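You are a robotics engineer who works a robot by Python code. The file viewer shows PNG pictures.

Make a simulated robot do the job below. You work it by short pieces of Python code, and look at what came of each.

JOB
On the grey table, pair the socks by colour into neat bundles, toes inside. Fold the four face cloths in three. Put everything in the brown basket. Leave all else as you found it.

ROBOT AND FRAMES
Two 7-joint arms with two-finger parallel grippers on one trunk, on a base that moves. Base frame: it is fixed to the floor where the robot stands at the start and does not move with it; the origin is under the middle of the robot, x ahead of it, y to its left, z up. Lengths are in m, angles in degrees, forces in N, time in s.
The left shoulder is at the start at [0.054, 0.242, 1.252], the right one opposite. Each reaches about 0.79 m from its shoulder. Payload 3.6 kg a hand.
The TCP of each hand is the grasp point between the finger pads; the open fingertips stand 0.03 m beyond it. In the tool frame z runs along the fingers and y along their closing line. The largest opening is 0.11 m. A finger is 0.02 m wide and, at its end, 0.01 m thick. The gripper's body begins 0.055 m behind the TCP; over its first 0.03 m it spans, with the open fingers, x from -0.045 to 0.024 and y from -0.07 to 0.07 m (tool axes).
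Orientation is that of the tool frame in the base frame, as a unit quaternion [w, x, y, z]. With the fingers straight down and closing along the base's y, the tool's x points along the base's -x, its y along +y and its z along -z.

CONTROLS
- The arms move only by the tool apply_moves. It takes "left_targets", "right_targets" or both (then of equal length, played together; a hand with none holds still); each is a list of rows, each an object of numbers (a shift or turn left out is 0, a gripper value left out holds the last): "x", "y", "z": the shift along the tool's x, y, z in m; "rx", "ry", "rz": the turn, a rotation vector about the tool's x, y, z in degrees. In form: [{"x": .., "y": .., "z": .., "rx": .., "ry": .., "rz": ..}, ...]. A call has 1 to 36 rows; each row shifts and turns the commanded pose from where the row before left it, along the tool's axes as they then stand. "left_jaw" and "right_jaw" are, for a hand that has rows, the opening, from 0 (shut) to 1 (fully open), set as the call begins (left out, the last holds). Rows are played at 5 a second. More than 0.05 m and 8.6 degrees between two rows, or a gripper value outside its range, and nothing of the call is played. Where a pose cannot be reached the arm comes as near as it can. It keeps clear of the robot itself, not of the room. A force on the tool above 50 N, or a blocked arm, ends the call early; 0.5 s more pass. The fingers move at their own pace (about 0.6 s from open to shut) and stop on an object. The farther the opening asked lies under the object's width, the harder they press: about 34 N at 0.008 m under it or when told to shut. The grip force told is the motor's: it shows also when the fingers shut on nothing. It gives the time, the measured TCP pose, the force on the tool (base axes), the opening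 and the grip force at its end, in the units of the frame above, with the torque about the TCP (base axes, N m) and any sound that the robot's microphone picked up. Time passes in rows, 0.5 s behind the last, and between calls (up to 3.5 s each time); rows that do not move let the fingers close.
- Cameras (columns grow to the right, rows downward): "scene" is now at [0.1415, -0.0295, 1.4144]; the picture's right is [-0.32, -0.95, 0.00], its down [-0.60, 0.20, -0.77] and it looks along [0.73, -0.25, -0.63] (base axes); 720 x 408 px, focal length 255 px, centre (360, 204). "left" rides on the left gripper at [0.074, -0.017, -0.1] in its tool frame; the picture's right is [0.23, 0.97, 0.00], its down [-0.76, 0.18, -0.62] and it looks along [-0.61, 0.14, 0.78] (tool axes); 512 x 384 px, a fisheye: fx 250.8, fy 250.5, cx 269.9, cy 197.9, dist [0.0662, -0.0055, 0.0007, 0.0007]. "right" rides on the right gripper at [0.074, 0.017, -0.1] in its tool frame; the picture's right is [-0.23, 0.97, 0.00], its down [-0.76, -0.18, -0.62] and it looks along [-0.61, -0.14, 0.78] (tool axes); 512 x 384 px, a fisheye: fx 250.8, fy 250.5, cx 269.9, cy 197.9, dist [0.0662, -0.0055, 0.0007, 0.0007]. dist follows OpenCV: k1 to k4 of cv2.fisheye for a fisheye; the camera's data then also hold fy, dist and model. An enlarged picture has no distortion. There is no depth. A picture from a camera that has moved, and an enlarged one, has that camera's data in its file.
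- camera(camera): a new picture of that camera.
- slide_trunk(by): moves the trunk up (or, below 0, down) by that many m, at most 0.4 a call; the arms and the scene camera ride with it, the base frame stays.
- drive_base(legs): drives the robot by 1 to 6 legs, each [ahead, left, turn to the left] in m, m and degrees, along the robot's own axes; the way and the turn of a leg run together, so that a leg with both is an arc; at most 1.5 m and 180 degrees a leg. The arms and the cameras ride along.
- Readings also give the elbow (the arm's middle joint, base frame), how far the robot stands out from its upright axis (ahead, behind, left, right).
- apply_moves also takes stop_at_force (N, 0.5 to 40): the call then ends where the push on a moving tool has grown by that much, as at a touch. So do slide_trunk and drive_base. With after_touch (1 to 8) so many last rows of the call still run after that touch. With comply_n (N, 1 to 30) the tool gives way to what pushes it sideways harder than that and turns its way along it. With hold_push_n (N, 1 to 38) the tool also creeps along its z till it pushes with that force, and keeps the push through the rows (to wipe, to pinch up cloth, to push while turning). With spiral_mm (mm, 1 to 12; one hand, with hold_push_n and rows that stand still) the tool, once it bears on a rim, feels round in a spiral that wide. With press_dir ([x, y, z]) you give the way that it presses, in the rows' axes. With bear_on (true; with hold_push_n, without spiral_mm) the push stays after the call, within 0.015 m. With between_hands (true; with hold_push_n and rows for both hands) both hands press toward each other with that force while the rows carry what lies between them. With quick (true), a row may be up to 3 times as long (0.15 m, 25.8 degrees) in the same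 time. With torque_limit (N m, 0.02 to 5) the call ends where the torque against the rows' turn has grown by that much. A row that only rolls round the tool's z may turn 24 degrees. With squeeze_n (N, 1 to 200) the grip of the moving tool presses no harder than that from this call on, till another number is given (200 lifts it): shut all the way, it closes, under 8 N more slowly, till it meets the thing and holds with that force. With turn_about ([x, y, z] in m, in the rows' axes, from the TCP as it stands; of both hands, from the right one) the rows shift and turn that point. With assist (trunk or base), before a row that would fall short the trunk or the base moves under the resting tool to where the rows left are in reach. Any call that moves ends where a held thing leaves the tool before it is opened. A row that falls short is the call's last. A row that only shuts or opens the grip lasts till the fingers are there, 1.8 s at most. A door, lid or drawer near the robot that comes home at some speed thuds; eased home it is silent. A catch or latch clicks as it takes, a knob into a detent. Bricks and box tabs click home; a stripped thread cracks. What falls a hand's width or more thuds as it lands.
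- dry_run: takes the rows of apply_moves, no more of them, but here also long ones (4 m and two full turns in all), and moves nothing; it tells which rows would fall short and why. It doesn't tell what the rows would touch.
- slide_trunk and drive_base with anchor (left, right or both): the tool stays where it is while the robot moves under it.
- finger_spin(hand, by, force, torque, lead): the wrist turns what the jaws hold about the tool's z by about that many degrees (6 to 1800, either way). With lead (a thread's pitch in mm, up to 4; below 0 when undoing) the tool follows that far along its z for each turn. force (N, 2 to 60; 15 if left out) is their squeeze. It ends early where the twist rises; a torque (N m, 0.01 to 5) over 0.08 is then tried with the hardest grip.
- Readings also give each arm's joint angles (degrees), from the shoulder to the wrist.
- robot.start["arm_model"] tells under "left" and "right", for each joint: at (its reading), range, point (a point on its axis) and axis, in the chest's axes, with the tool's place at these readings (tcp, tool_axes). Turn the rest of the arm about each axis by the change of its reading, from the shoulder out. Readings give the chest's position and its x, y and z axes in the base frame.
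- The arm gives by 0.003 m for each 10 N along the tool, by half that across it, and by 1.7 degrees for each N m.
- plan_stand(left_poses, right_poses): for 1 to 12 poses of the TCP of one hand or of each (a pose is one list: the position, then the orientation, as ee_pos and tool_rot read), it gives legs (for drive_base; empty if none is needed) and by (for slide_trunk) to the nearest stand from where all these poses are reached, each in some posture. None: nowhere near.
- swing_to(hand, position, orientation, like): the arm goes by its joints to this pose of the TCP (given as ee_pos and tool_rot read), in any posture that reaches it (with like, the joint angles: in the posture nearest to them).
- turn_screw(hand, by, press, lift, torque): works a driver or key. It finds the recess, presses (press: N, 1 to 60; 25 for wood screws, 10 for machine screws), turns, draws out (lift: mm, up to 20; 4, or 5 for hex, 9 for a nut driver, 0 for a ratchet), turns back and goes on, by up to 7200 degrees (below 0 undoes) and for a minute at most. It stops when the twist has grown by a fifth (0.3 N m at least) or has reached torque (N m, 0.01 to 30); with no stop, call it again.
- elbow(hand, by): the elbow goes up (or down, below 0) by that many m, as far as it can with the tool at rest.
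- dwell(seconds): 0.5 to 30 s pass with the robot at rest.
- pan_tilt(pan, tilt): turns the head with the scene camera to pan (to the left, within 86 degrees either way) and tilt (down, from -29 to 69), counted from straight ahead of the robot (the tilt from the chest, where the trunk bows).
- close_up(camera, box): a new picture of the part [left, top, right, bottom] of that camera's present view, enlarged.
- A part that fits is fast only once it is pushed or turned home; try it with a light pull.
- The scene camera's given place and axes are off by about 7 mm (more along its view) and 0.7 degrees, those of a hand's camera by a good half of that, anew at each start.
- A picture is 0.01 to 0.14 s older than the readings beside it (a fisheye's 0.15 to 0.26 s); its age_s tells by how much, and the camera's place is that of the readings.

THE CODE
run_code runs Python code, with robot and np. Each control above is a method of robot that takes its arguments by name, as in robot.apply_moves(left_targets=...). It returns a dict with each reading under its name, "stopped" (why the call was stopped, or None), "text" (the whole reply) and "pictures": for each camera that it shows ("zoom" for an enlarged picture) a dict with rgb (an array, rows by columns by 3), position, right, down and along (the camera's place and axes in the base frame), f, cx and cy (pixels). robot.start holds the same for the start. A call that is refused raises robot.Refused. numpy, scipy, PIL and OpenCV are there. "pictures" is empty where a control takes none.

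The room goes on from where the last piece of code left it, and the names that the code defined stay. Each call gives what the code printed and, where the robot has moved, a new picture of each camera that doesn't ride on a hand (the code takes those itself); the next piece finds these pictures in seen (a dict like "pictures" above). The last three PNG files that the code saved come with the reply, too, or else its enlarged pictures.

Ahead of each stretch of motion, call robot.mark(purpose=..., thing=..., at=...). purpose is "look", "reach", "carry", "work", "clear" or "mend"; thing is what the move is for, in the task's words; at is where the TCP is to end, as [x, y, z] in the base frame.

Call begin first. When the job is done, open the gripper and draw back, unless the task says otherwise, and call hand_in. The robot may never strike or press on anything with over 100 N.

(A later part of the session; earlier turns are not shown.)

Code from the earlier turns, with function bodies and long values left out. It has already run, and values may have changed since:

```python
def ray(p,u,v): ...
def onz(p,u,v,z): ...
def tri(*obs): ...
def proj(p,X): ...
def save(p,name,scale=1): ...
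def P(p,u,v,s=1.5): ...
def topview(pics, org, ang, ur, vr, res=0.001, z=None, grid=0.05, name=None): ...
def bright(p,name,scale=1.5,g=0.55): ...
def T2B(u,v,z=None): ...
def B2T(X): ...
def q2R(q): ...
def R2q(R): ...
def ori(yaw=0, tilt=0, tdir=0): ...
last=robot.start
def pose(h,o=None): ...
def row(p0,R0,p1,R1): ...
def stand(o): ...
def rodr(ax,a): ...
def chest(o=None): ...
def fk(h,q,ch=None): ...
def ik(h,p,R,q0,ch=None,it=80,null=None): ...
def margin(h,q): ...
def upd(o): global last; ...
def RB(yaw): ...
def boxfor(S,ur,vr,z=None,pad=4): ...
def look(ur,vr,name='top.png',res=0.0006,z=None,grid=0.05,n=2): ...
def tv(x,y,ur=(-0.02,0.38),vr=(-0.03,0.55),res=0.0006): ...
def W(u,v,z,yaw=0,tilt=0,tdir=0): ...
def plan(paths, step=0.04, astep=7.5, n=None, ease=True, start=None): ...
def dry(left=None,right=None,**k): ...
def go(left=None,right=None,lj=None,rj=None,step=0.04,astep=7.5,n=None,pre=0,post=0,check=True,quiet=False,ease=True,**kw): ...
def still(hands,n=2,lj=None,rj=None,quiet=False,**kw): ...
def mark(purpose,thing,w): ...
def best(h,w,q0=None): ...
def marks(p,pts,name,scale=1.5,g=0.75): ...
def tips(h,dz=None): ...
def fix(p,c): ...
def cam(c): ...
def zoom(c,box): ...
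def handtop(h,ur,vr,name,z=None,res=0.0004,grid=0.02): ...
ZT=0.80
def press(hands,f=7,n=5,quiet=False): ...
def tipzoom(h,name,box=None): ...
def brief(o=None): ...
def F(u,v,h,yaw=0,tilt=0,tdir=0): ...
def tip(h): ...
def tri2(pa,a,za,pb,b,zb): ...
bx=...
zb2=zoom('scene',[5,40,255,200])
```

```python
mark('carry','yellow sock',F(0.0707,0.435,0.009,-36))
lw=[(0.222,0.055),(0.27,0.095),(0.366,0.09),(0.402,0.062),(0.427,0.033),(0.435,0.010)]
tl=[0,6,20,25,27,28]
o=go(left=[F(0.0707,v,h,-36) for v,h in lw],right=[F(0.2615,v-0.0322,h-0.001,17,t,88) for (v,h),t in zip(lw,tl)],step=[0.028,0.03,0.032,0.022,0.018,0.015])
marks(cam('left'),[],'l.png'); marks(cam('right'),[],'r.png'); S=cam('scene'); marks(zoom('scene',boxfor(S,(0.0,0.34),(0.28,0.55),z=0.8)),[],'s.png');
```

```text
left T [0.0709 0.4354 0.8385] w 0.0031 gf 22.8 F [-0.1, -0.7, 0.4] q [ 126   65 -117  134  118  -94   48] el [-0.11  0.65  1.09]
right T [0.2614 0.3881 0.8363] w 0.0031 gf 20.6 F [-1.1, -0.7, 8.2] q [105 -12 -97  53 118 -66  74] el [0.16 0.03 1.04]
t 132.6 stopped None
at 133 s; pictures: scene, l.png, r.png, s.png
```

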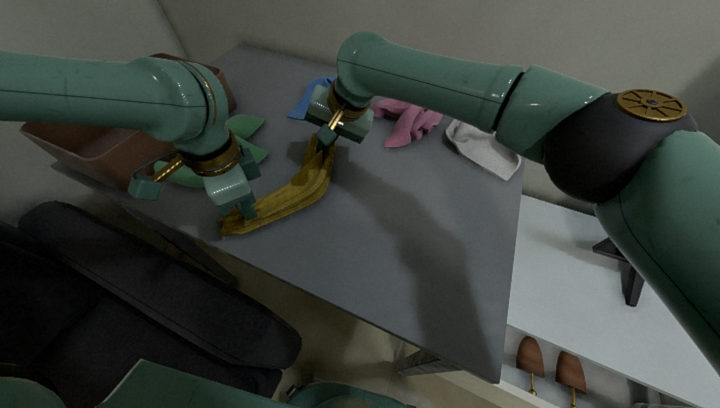

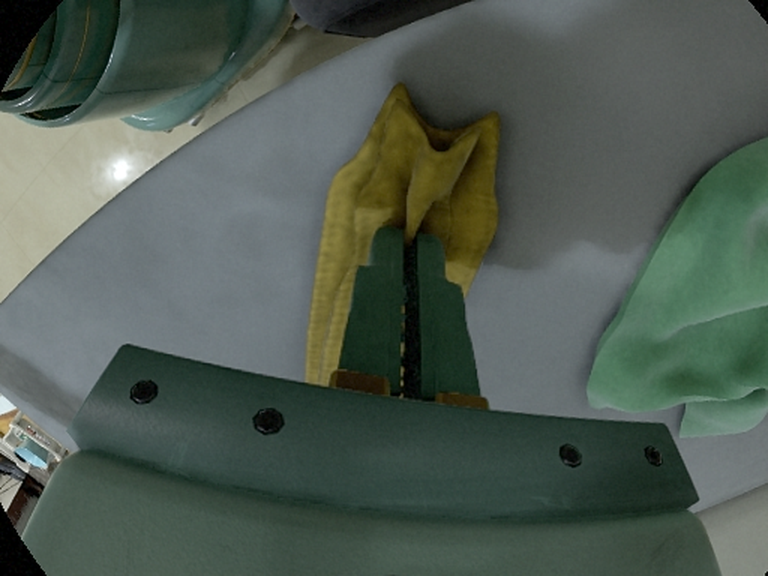

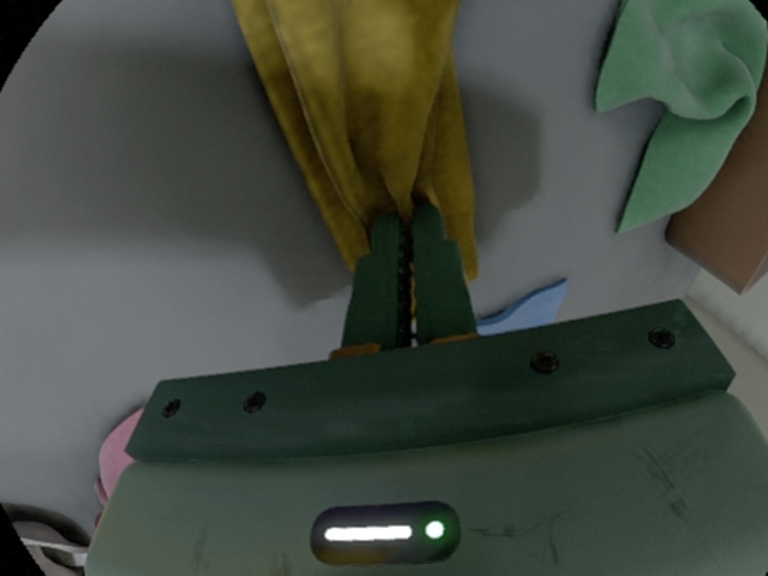

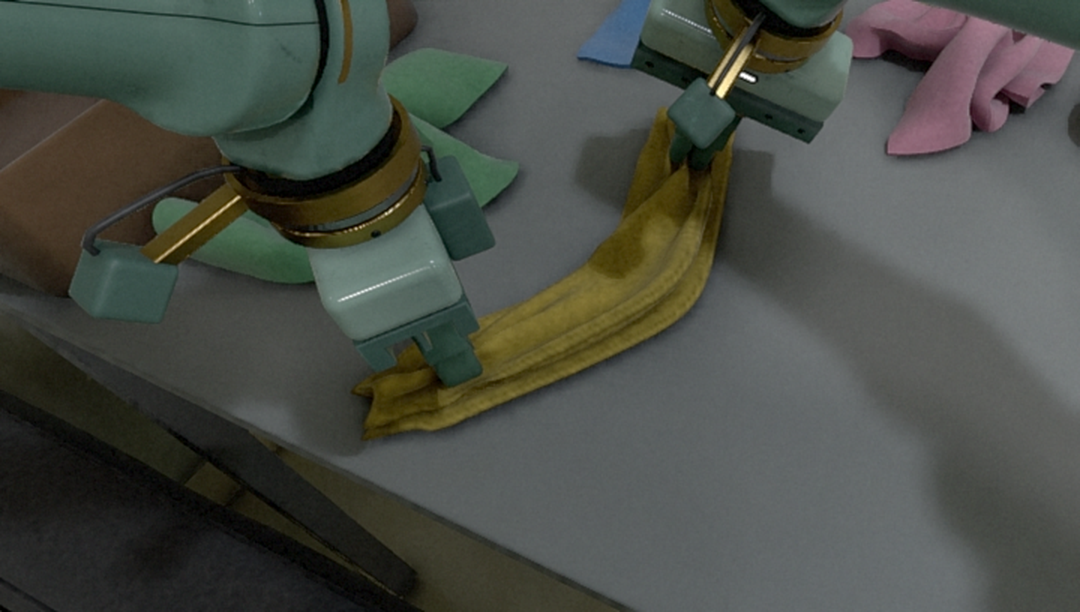

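```python
mark('clear','yellow sock',F(0.048,0.455,0.03,-125))
o=go(left=[F(0.0707,0.435,0.008,-36)],right=[F(0.2615,0.401,0.016,17,28,88)],lj=0.034,rj=0.02,n=1,post=2,quiet=True)
o=go(left=[F(0.0707,0.435,0.04,-42),F(0.06,0.445,0.05,-80),F(0.048,0.456,0.04,-125)],right=[F(0.2615,0.375,0.06,17,26,88),F(0.27,0.22,0.11,22,10,88),F(0.28,0.08,0.12,30)],step=0.045,astep=8.2)
_=handtop('left',(-0.02,0.26),(0.32,0.52),'l.png',z=0.805,res=0.0004)
S=cam('scene'); marks(zoom('scene',boxfor(S,(0.0,0.34),(0.28,0.55),z=0.8)),[],'s.png');
```

```text
left T [0.0492 0.4559 0.8694] w 0.034 gf 0.0 F [0.0, -0.3, -0.1] q [ 120   73 -102  137  127 -107  -39] el [-0.15  0.67  1.07]
right T [0.2807 0.0797 0.9506] w 0.0201 gf 0.0 F [0.1, 0.3, -0.1] q [ 128   28 -102   94  142 -106   77] el [ 0.17 -0.19  1.15]
t 136.5 stopped None
at 136 s; pictures: scene, l.png, s.png
```

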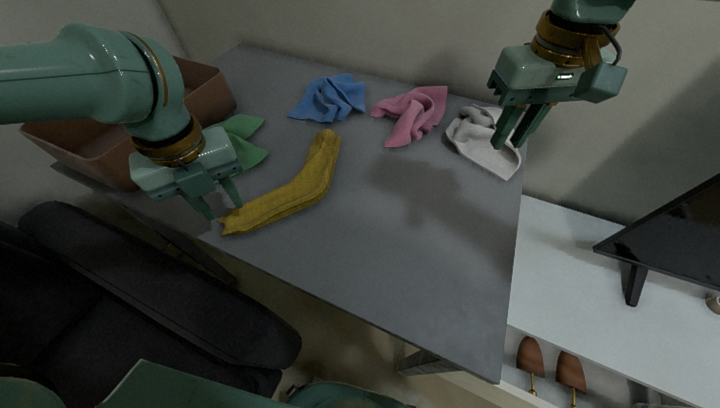

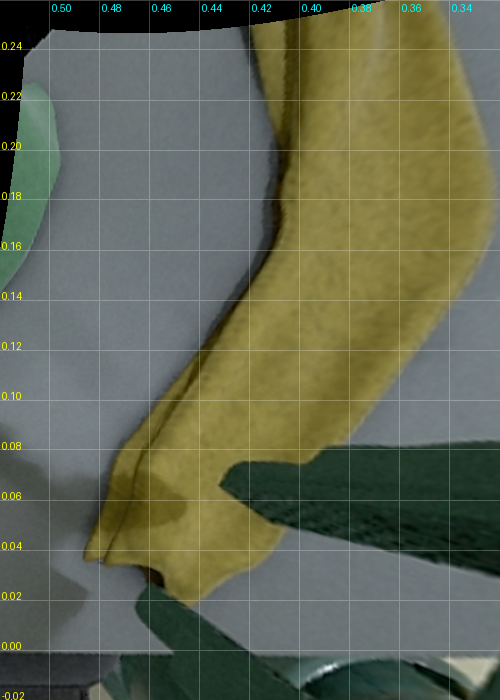

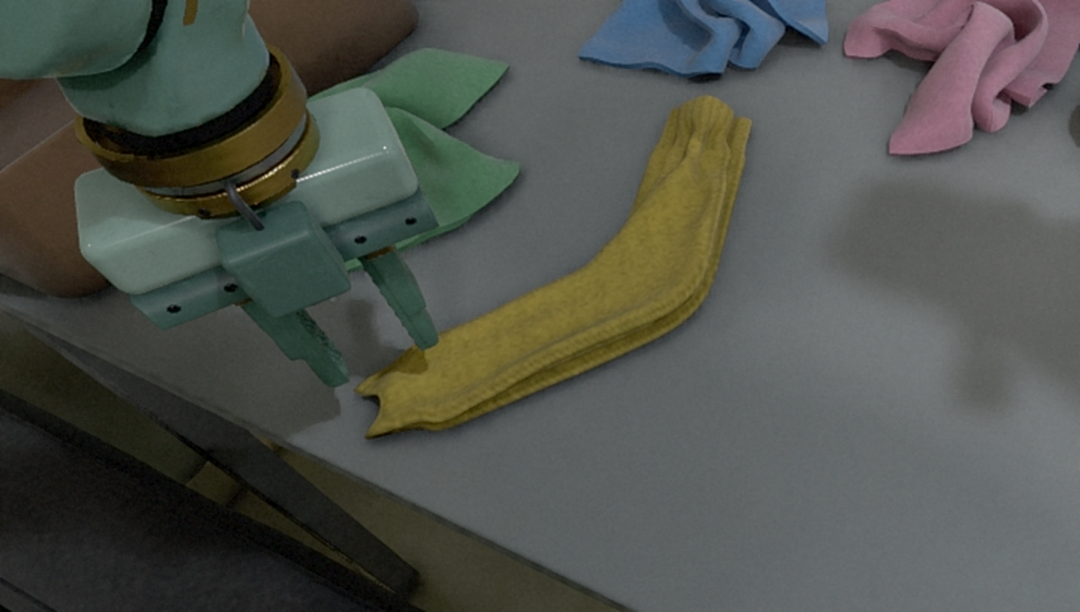

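```python
mark('reach','toes of the yellow socks',F(0.040,0.458,0.004,-126))
o=go(left=[F(0.0405,0.4575,0.016,-126,5,-36)],step=0.02,quiet=True)
press(['left'],f=7,n=5)
tipzoom('left','l1.png')
o=still(['left'],n=4,lj=0,hold_push_n=7,squeeze_n=30)
tipzoom('left','l0.png')
mark('work','toes of the yellow socks',F(0.178,0.385,0.018,-104,25,166))
o=go(left=[F(0.056,0.447,0.040,-126,3,-36),F(0.080,0.431,0.066,-123)],step=0.02)
tipzoom('left','l.png');
```

```text
left T [0.0386 0.4581 0.8339] w 0.034 gf 0.0 F [-0.8, -0.3, 6.4] q [ 113   80 -102  141  113  -96  -46] el [-0.18  0.67  1.05]
right T [0.2795 0.0801 0.9512] w 0.0201 gf 0.1 F [-0.4, 0.2, 0.5] q [ 128   28 -102   94  142 -106   77] el [ 0.17 -0.19  1.15]
t 139.5 stopped None
left T [0.0388 0.458  0.8344] w 0.0024 gf 33.9 F [0.2, -1.5, 6.9] q [ 113   80 -102  141  113  -96  -46] el [-0.18  0.67  1.05]
right T [0.2797 0.08   0.951 ] w 0.0201 gf 0.1 F [-0.3, 0.1, 0.6] q [ 128   28 -102   94  142 -106   77] el [ 0.17 -0.19  1.15]
t 141.5 stopped None
left T [0.0803 0.4311 0.8932] w 0.0024 gf 34.0 F [0.1, -0.6, 0.0] q [ 122   65 -100  132  132 -108  -32] el [-0.11  0.65  1.09]
right T [0.2798 0.0804 0.9511] w 0.0201 gf 0.1 F [-0.3, 0.1, 0.5] q [ 128   28 -102   94  142 -106   77] el [ 0.17 -0.19  1.15]
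t 143.6 stopped None
at 144 s; pictures: scene, l1.png, l0.png, l.png
```

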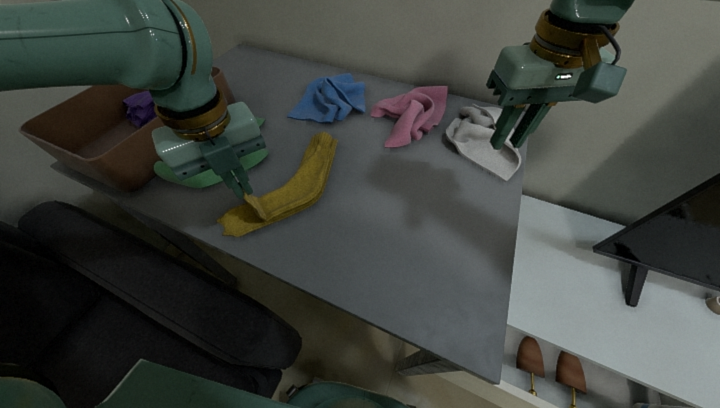

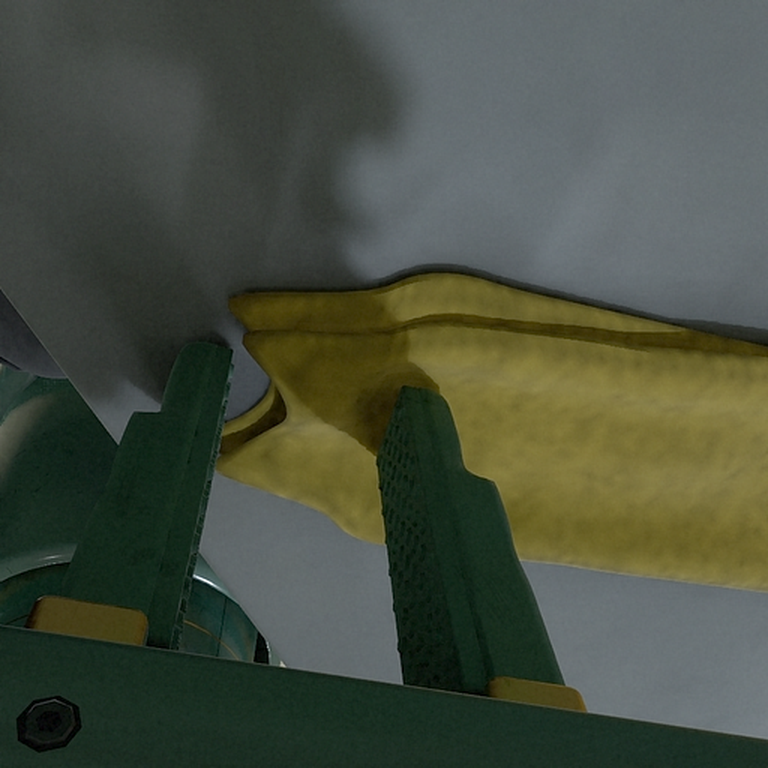

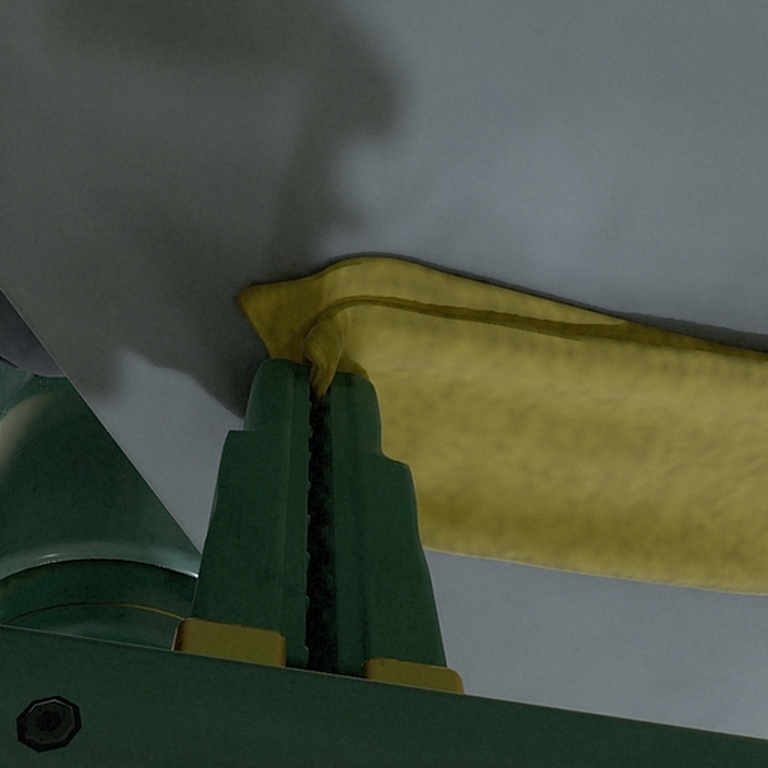

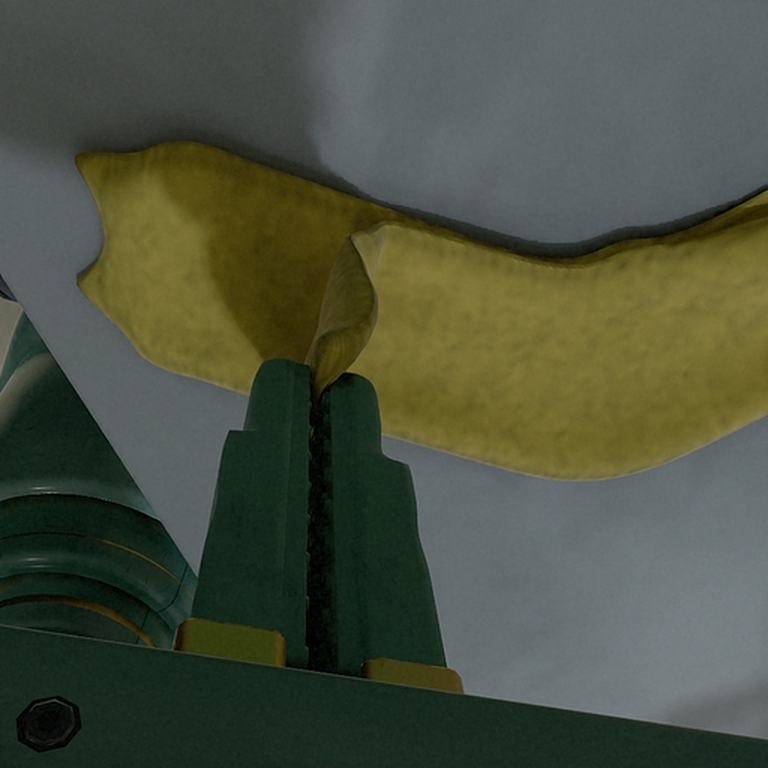

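```python
o=go(left=[F(0.115,0.414,0.072,-117,8,155),F(0.148,0.400,0.050,-110,17,162),F(0.163,0.394,0.018,-105,24,165)],step=0.02,quiet=True)
tipzoom('left','l0.png',[150,30,450,330])
mark('reach','toe of the lower yellow sock',F(0.036,0.462,0.003,-126))
o=still(['left'],n=2,lj=0.03,quiet=True)
o=go(left=[F(0.178,0.39,0.052,-105,22,165),F(0.115,0.42,0.072,-115,8,160),F(0.04,0.46,0.04,-126)],step=0.035)
_=handtop('left',(-0.02,0.26),(0.32,0.52),'l.png',z=0.804,res=0.0004)
_=look((-0.02,0.34),(0.30,0.52),res=0.0005,z=0.808,grid=0.02,n=2)
```

```text
left T [0.0396 0.4599 0.871 ] w 0.0303 gf 0.1 F [0.3, -0.5, 0.1] q [ 119   76 -100  139  128 -108  -39] el [-0.16  0.67  1.06]
right T [0.2799 0.0802 0.951 ] w 0.0201 gf 0.0 F [-0.4, 0.2, -0.1] q [ 128   28 -102   94  142 -106   77] el [ 0.17 -0.19  1.15]
t 148.7 stopped None
at 149 s; pictures: scene, l0.png, l.png, top.png
```

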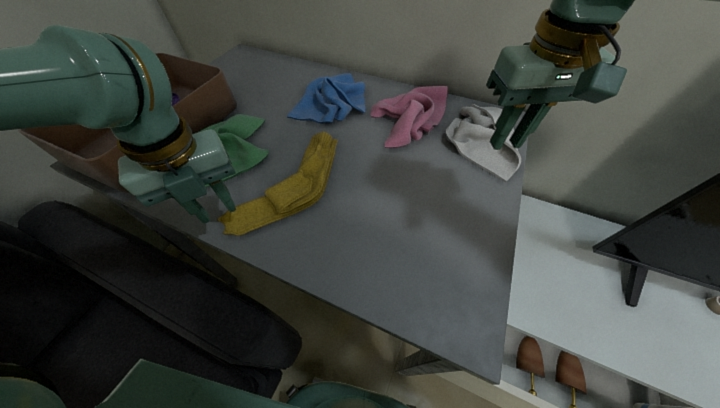

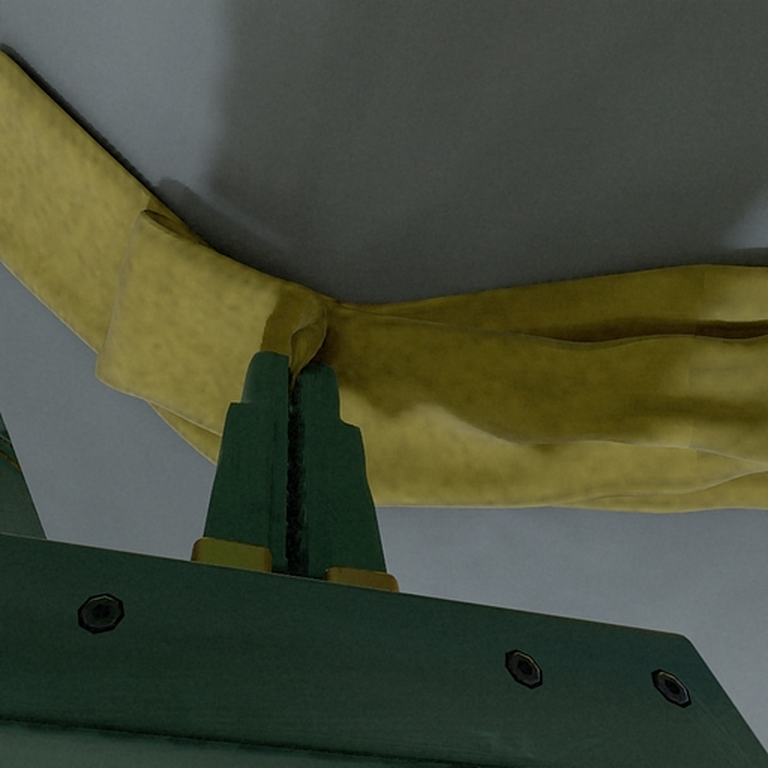

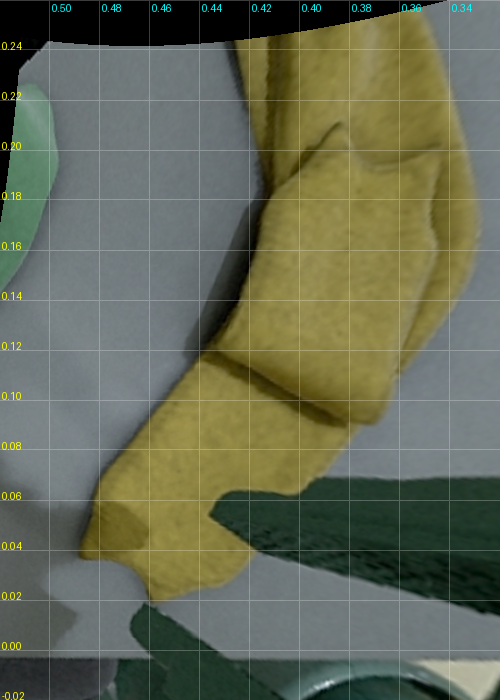

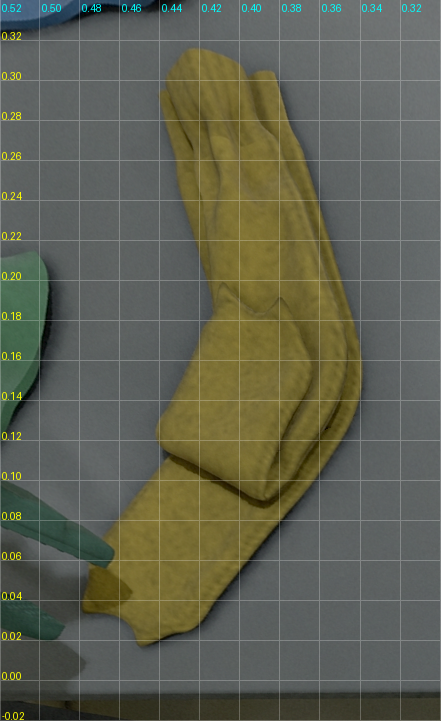

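```python
o=go(left=[F(0.0415,0.4605,0.013,-126,2,-36)],step=0.02,quiet=True)
press(['left'],f=7,n=4,quiet=True)
tipzoom('left','l1.png')
o=still(['left'],n=4,lj=0,hold_push_n=7,squeeze_n=30)
tipzoom('left','l0.png')
if last['left_gripper_width']>0.0015:
    mark('work','toe of the lower yellow sock',F(0.153,0.397,0.024,-105,24,165))
    o=go(left=[F(0.058,0.448,0.040,-126),F(0.10,0.421,0.066,-119,6,155),F(0.136,0.404,0.052,-110,17,162),F(0.153,0.397,0.024,-105,24,165)],step=0.02)
    tipzoom('left','l.png',[150,30,450,330])
```

```text
left T [0.0413 0.4599 0.8333] w 0.0031 gf 33.4 F [-0.6, 0.1, 7.0] q [ 111   77 -101  139  116 -100  -44] el [-0.17  0.67  1.05]
right T [0.2795 0.0802 0.9512] w 0.0201 gf 0.0 F [-0.1, 0.2, 0.0] q [ 128   28 -102   94  142 -106   77] el [ 0.17 -0.19  1.15]
t 153.4 stopped None
left T [0.1647 0.3942 0.8482] w 0.0031 gf 33.5 F [0.9, 0.0, -1.6] q [ 118   35 -110   95  150 -118  -19] el [0.03 0.56 1.09]
right T [0.2799 0.0805 0.9511] w 0.0201 gf 0.2 F [-0.6, 0.2, 0.0] q [ 128   28 -102   94  142 -106   77] el [ 0.17 -0.19  1.15]
t 156.0 stopped None
at 156 s; pictures: scene, l1.png, l0.png, l.png
```

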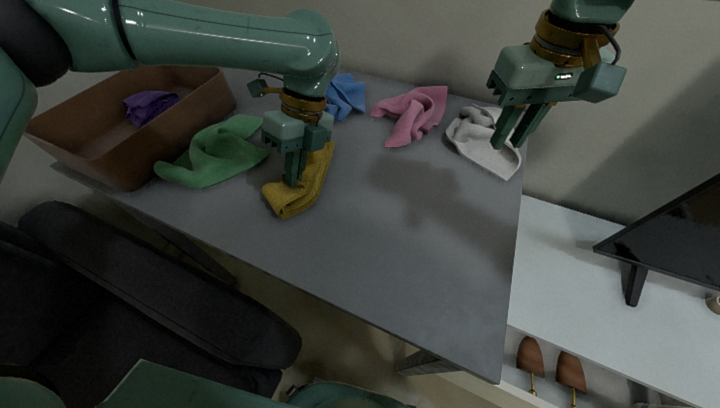

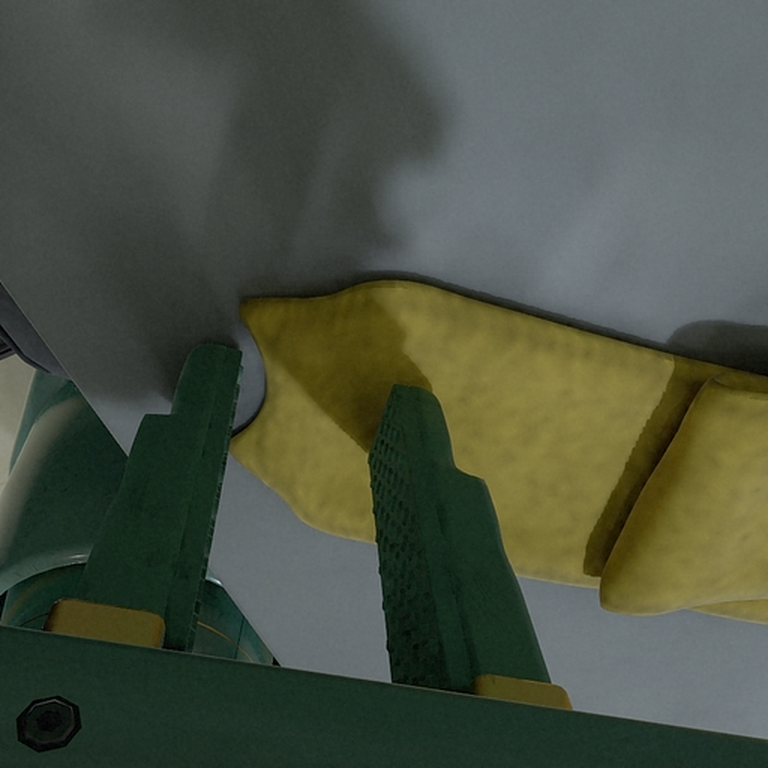

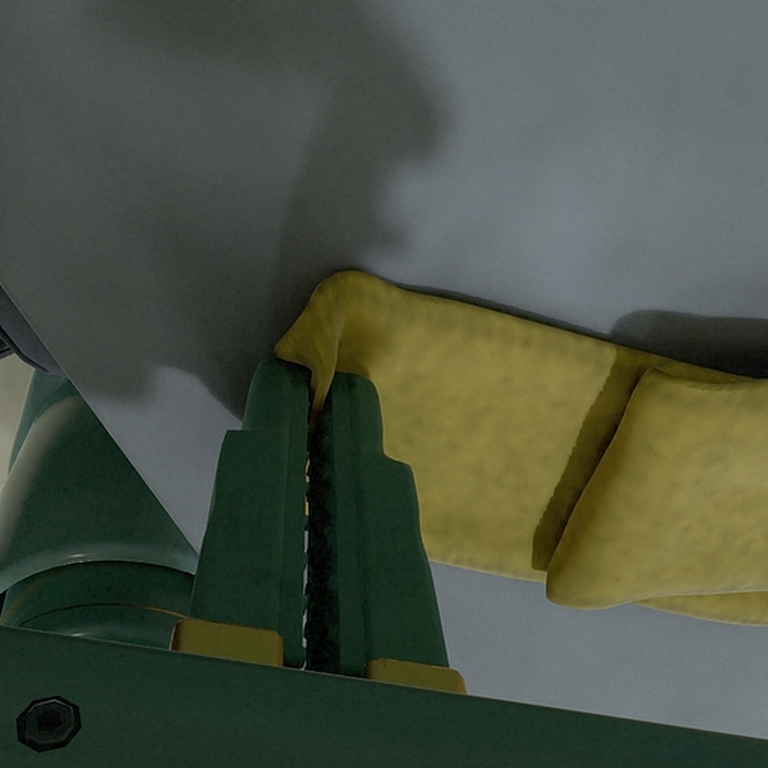

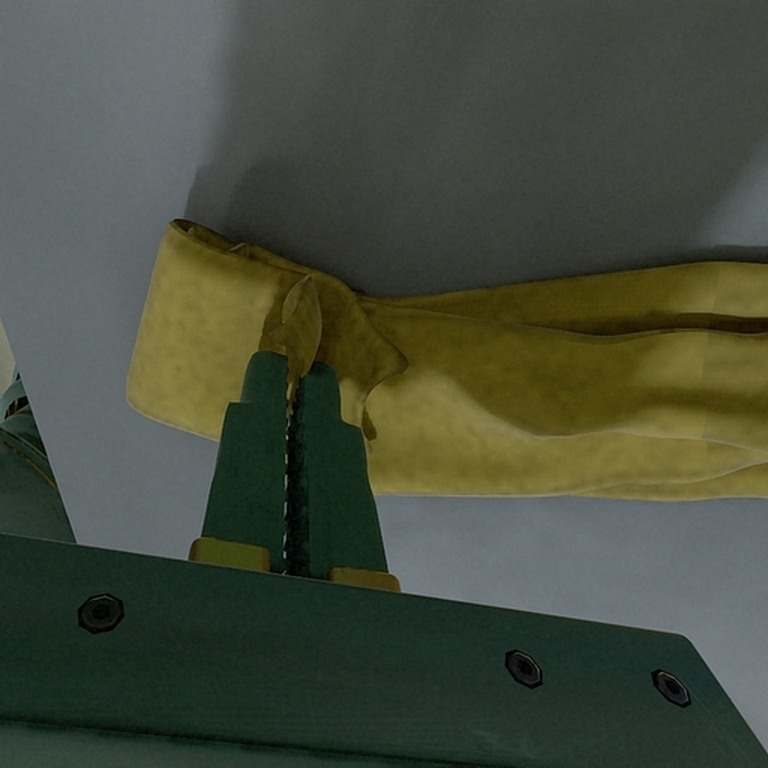

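```python
o=go(left=[F(0.162,0.395,0.02,-105,24,165)],quiet=True)
mark('reach','cuffs of the yellow socks',F(0.28,0.41,0.01,-74))
o=still(['left'],n=2,lj=0.028,quiet=True)
o=go(left=[F(0.18,0.391,0.058,-103,20,166),F(0.23,0.403,0.072,-88,8,166),F(0.275,0.418,0.055,-74)],step=0.035)
_=handtop('left',(0.06,0.36),(0.32,0.50),'l.png',z=0.806,res=0.0004)
_=look((0.06,0.36),(0.32,0.50),res=0.0004,z=0.806,grid=0.02,n=2)
marks(zoom('scene',[245,115,365,235]),[],'s.png'); S=cam('scene'); L=cam('left')
```

```text
left T [0.2753 0.418  0.8847] w 0.0279 gf 0.0 F [-0.2, -0.3, 0.0] q [ 120   35 -106   83  133 -100   -7] el [0.03 0.56 1.1 ]
right T [0.2801 0.0802 0.9509] w 0.0201 gf 0.0 F [-0.1, 0.5, 0.3] q [ 128   28 -102   94  142 -106   77] el [ 0.17 -0.19  1.15]
t 159.3 stopped None
at 159 s; pictures: scene, l.png, top.png, s.png
```

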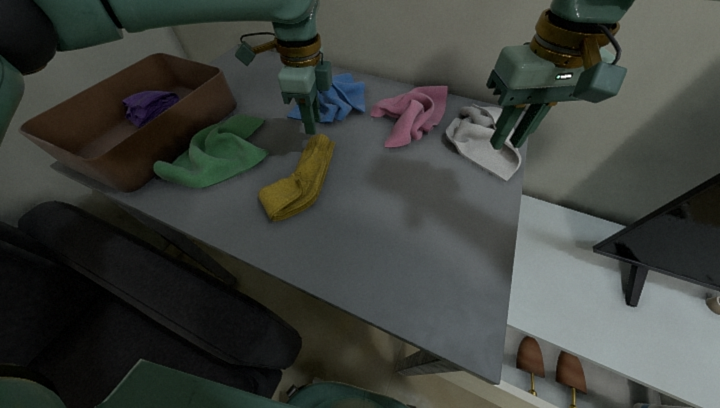

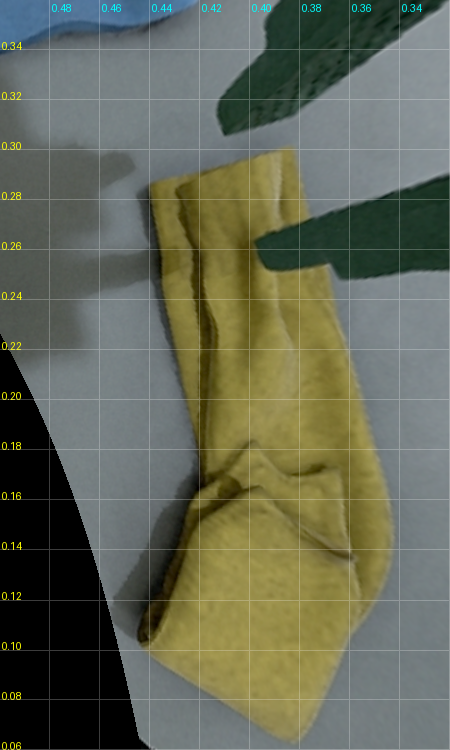

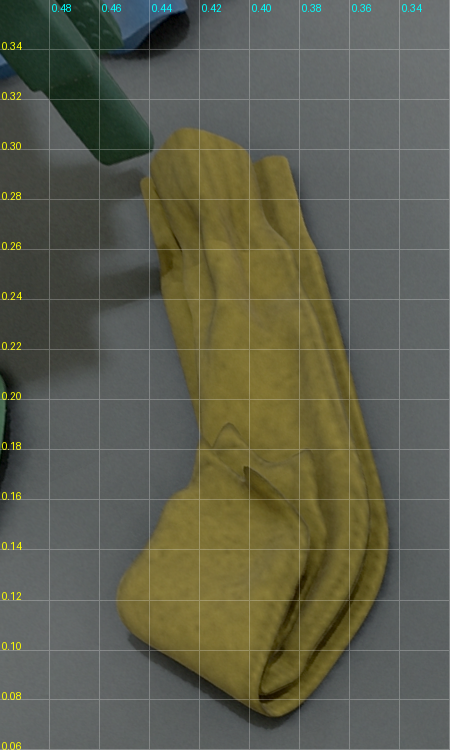

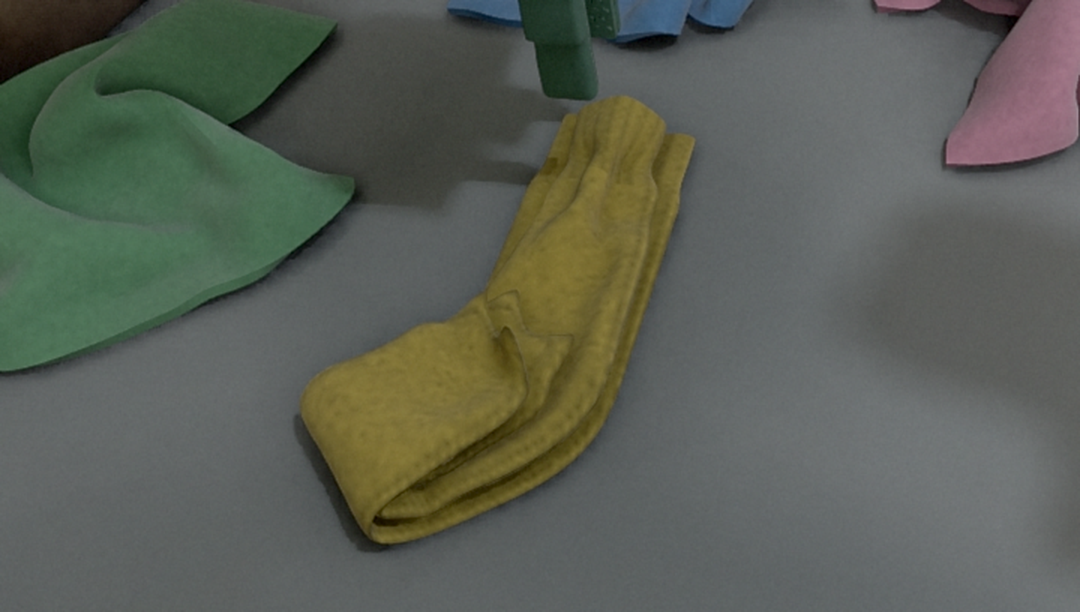

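```python
o=go(left=[F(0.285,0.4095,0.02,-76)],step=0.025,quiet=True)
press(['left'],f=6,n=6,quiet=True)
tipzoom('left','l1.png')
o=still(['left'],n=4,lj=0,hold_push_n=6,squeeze_n=25)
tipzoom('left','l0.png')
mark('work','cuffs of the yellow socks',F(0.108,0.408,0.028,-86,20,0))
o=go(left=[F(0.270,0.407,0.040,-76),F(0.235,0.402,0.070,-78,5,10)],step=0.02)
tipzoom('left','l.png');
```

```text
left T [0.2842 0.4092 0.8382] w 0.0037 gf 21.7 F [-0.1, 0.5, 6.3] q [ 114   33 -105   81  126  -95  -11] el [0.04 0.55 1.07]
right T [0.2795 0.0801 0.9511] w 0.0201 gf 0.1 F [-0.8, 0.4, 0.6] q [ 128   28 -102   94  142 -106   77] el [ 0.17 -0.19  1.15]
t 163.4 stopped None
left T [0.2329 0.402  0.8982] w 0.0037 gf 21.2 F [0.0, -0.5, 0.1] q [ 123   42 -105  101  127  -98   -1] el [-0.    0.59  1.11]
right T [0.28   0.0803 0.9509] w 0.0201 gf 0.2 F [-0.3, 0.6, 0.8] q [ 128   28 -102   94  142 -106   77] el [ 0.17 -0.19  1.15]
t 164.9 stopped None
at 165 s; pictures: scene, l1.png, l0.png, l.png
```

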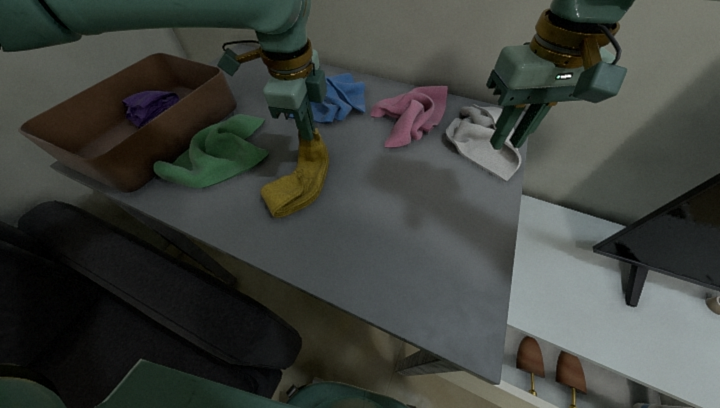

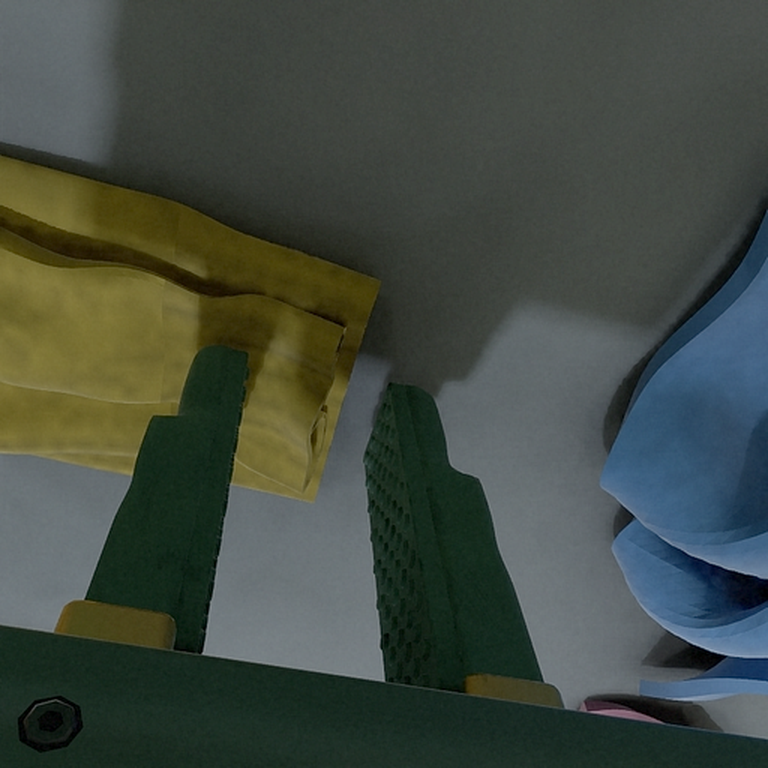

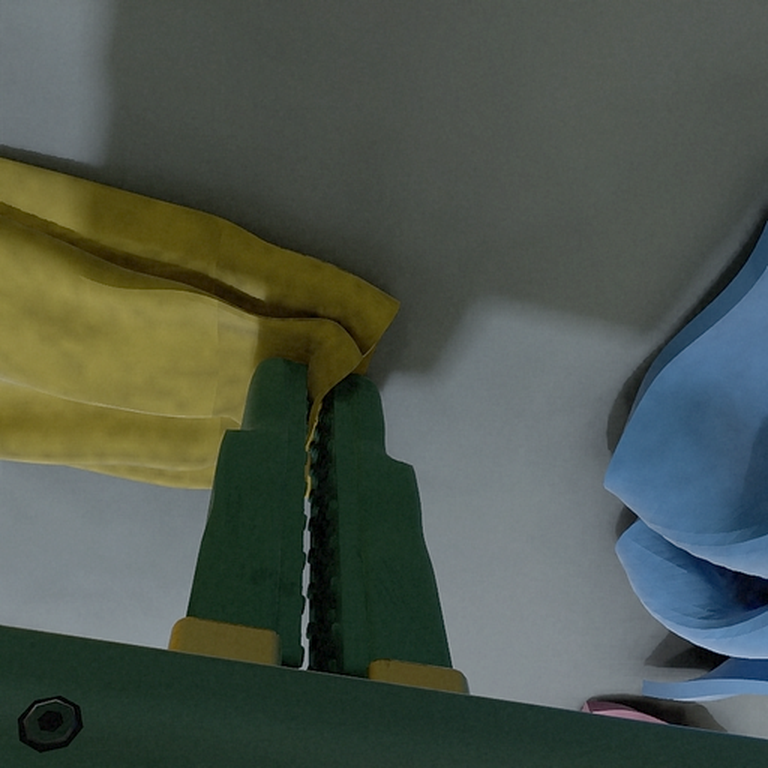

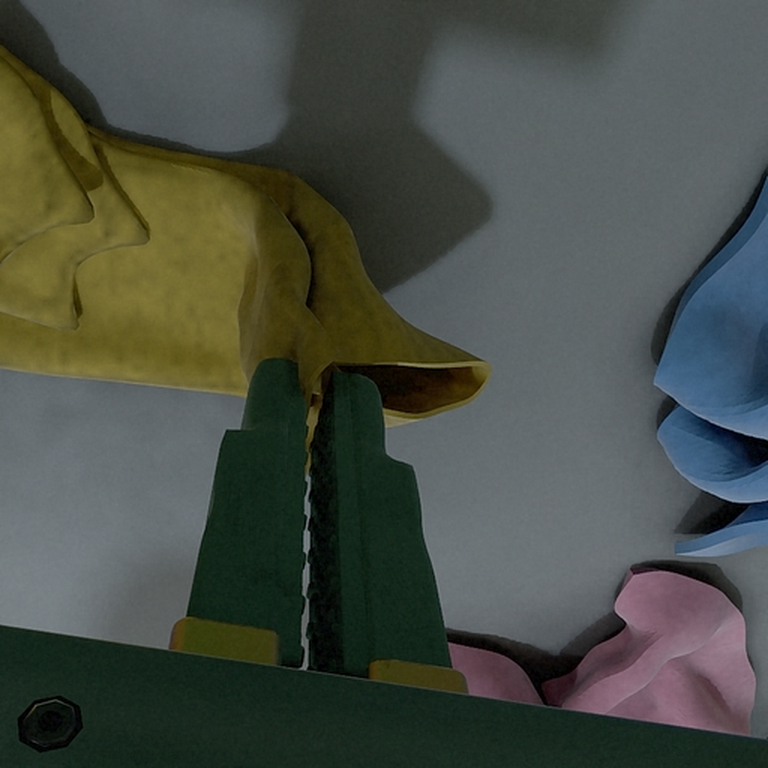

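```python
o=go(left=[F(0.19,0.400,0.080,-80,10,5),F(0.143,0.402,0.060,-84,16,0),F(0.112,0.405,0.026,-86,19,0)],step=0.02)
tipzoom('left','l.png',[150,30,450,330]); marks(zoom('scene',[235,135,355,245]),[],'s.png');
```

```text
left T [0.1014 0.4054 0.8535] w 0.0037 gf 21.6 F [0.2, -1.1, 1.6] q [ 118   65 -106  142   97  -89   10] el [-0.11  0.65  1.07]
right T [0.2799 0.0803 0.951 ] w 0.0201 gf 0.0 F [-0.5, 0.3, 0.2] q [ 128   28 -102   94  142 -106   77] el [ 0.17 -0.19  1.15]
t 167.2 stopped None
at 167 s; pictures: scene, l.png, s.png
```

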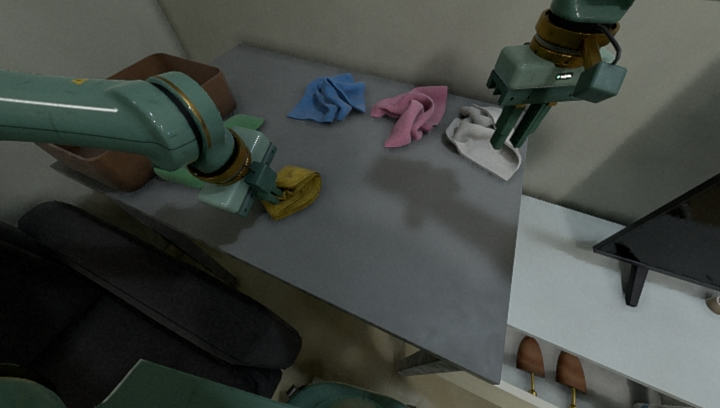

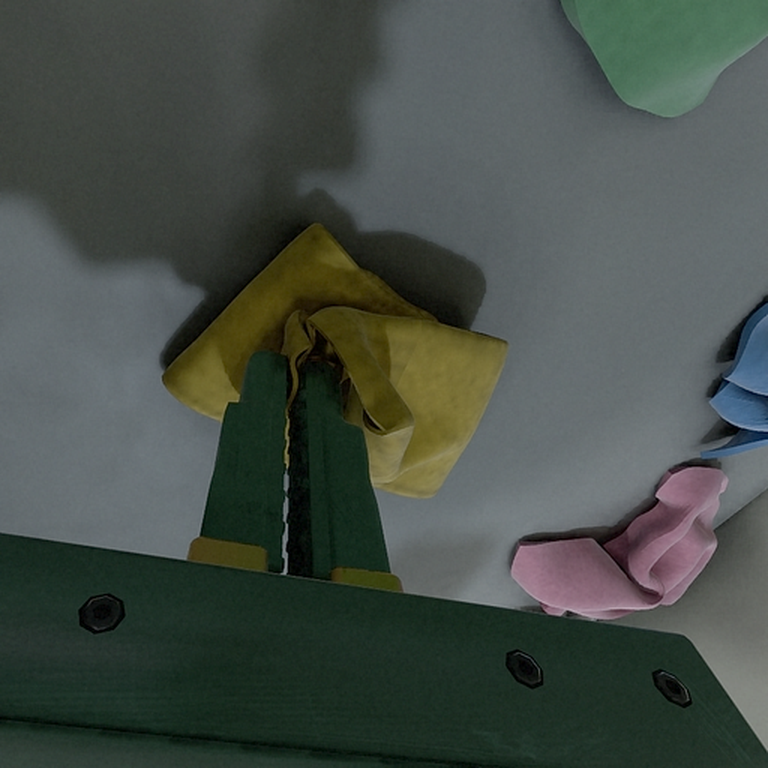

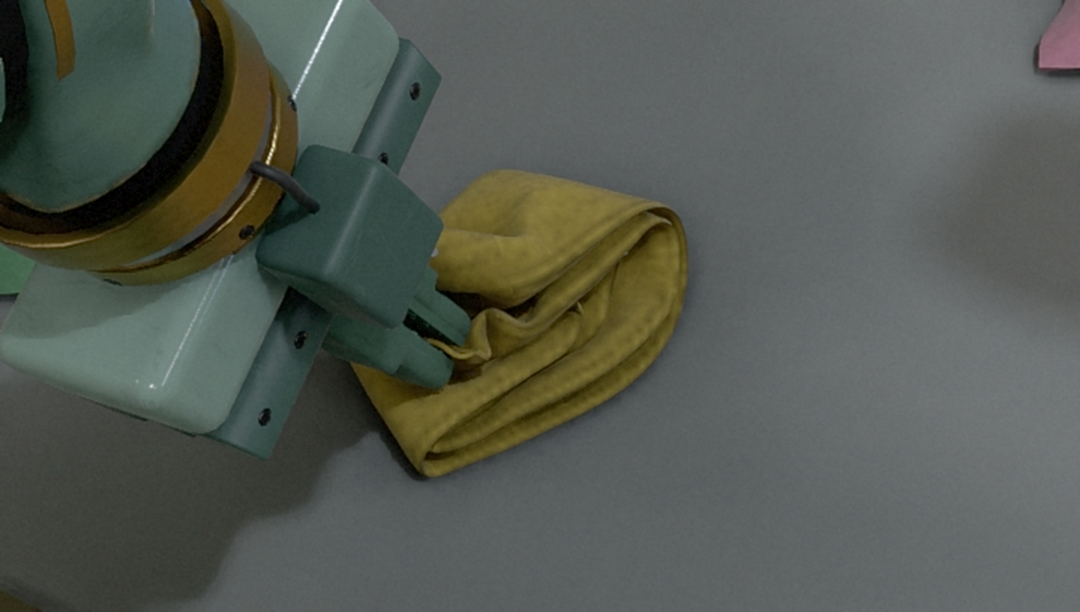

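```python
o=go(left=[F(0.102,0.409,0.023,-86,15,0)],quiet=True)
mark('reach','yellow sock bundle',F(0.14,0.40,0.003,-14))
o=still(['left'],n=2,lj=0.018,quiet=True)
o=go(left=[F(0.090,0.410,0.06,-86,11,0),F(0.11,0.408,0.08,-65,5,0)],step=0.03,quiet=True)
o=go(left=[F(0.138,0.40,0.07,-14)],lj=0.105,astep=8.2)
marks(cam('left'),tips('left',ZT),'l.png'); _=handtop('left',(0.04,0.24),(0.32,0.50),'l2.png',z=0.812,res=0.0004); marks(zoom('scene',[235,135,355,245]),[],'s.png');
```

```text
left T [0.1383 0.4001 0.8995] w 0.1051 gf 0.0 F [-0.1, -0.3, 0.1] q [ 135   50 -116  120  132  -93   68] el [-0.05  0.61  1.14]
right T [0.28   0.0803 0.9509] w 0.0201 gf 0.1 F [-0.4, 0.2, 0.1] q [ 128   28 -102   94  142 -106   77] el [ 0.17 -0.19  1.15]
t 172.5 stopped None
at 173 s; pictures: scene, l.png, l2.png, s.png
```

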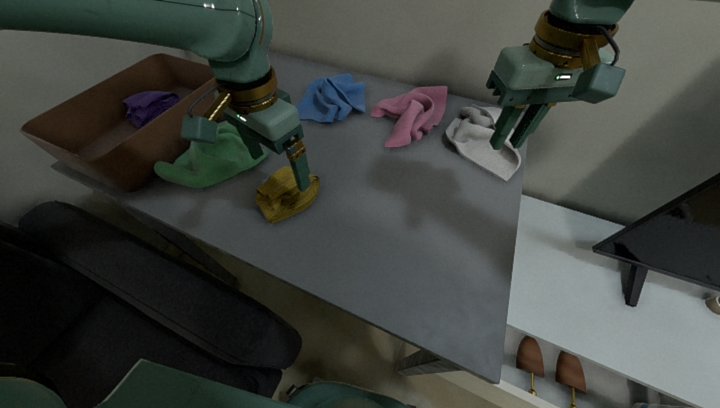

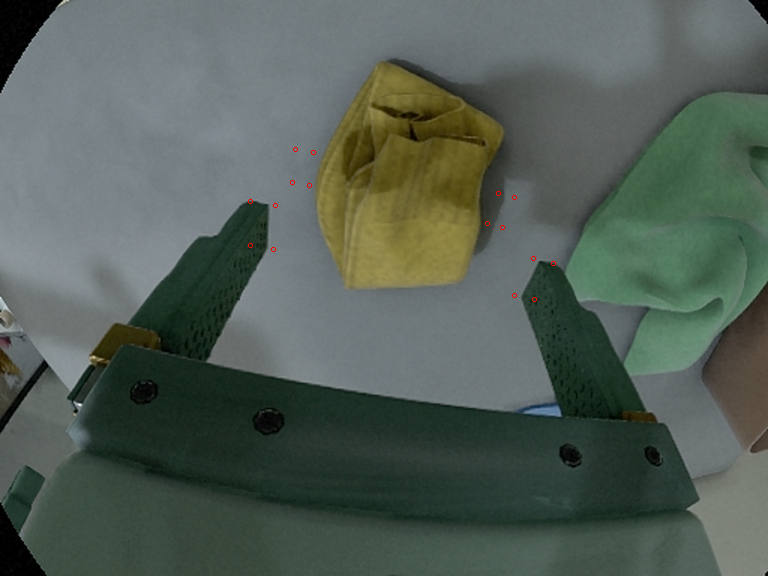

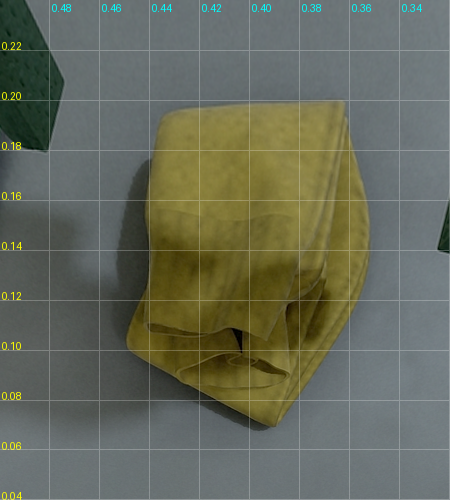

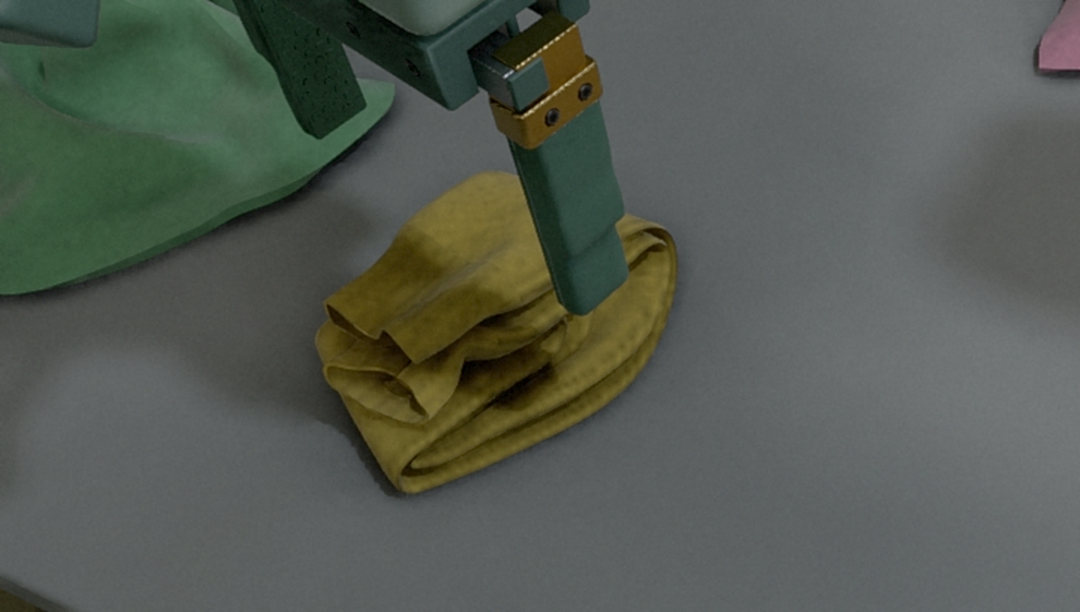

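```python
o=go(left=[F(0.138,0.397,0.0022,-12)],step=0.025,quiet=True)
o=still(['left'],n=4,lj=0.027,squeeze_n=7)
mark('carry','yellow sock bundle',F(0.085,0.828,0.016,-8,5,80))
o=go(left=[F(0.138,0.40,0.045,-12),F(0.13,0.47,0.125,-11)],step=0.028)
marks(cam('left'),[],'l0.png')
if last['left_gripper_width']>0.02:
    o=go(left=[F(0.11,0.66,0.145,-9,3,80),F(0.088,0.822,0.125,-8,5,80)],step=0.045)
    marks(cam('left'),[],'l.png'); marks(zoom('scene',[0,20,240,200]),[],'s.png',g=0.6);
```

```text
left T [0.1373 0.3973 0.8326] w 0.0265 gf 1.5 F [0.0, -0.7, 0.6] q [ 127   49 -120  121  119  -84   70] el [-0.04  0.61  1.11]
right T [0.2799 0.0803 0.951 ] w 0.0201 gf 0.1 F [-0.5, 0.7, 0.1] q [ 128   28 -102   94  142 -106   77] el [ 0.17 -0.19  1.15]
t 179.4 stopped None
left T [0.1302 0.4697 0.955 ] w 0.0262 gf 1.4 F [0.1, -0.5, -0.2] q [ 145   59 -118  116  142 -105   63] el [-0.11  0.64  1.15]
right T [0.28   0.0803 0.9509] w 0.0201 gf 0.1 F [-0.5, 0.5, 0.3] q [ 128   28 -102   94  142 -106   77] el [ 0.17 -0.19  1.15]
t 181.4 stopped None
left T [0.0845 0.8191 0.9554] w 0.0262 gf 1.1 F [0.3, -0.2, -0.8] q [ 138   75 -112   64  130 -121   10] el [-0.17  0.67  1.09]
right T [0.2799 0.0805 0.951 ] w 0.0201 gf 0.0 F [-0.3, 0.2, 0.3] q [ 128   28 -102   94  142 -106   77] el [ 0.17 -0.19  1.15]
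t 183.5 stopped None
at 184 s; pictures: scene, l0.png, l.png, s.png
```

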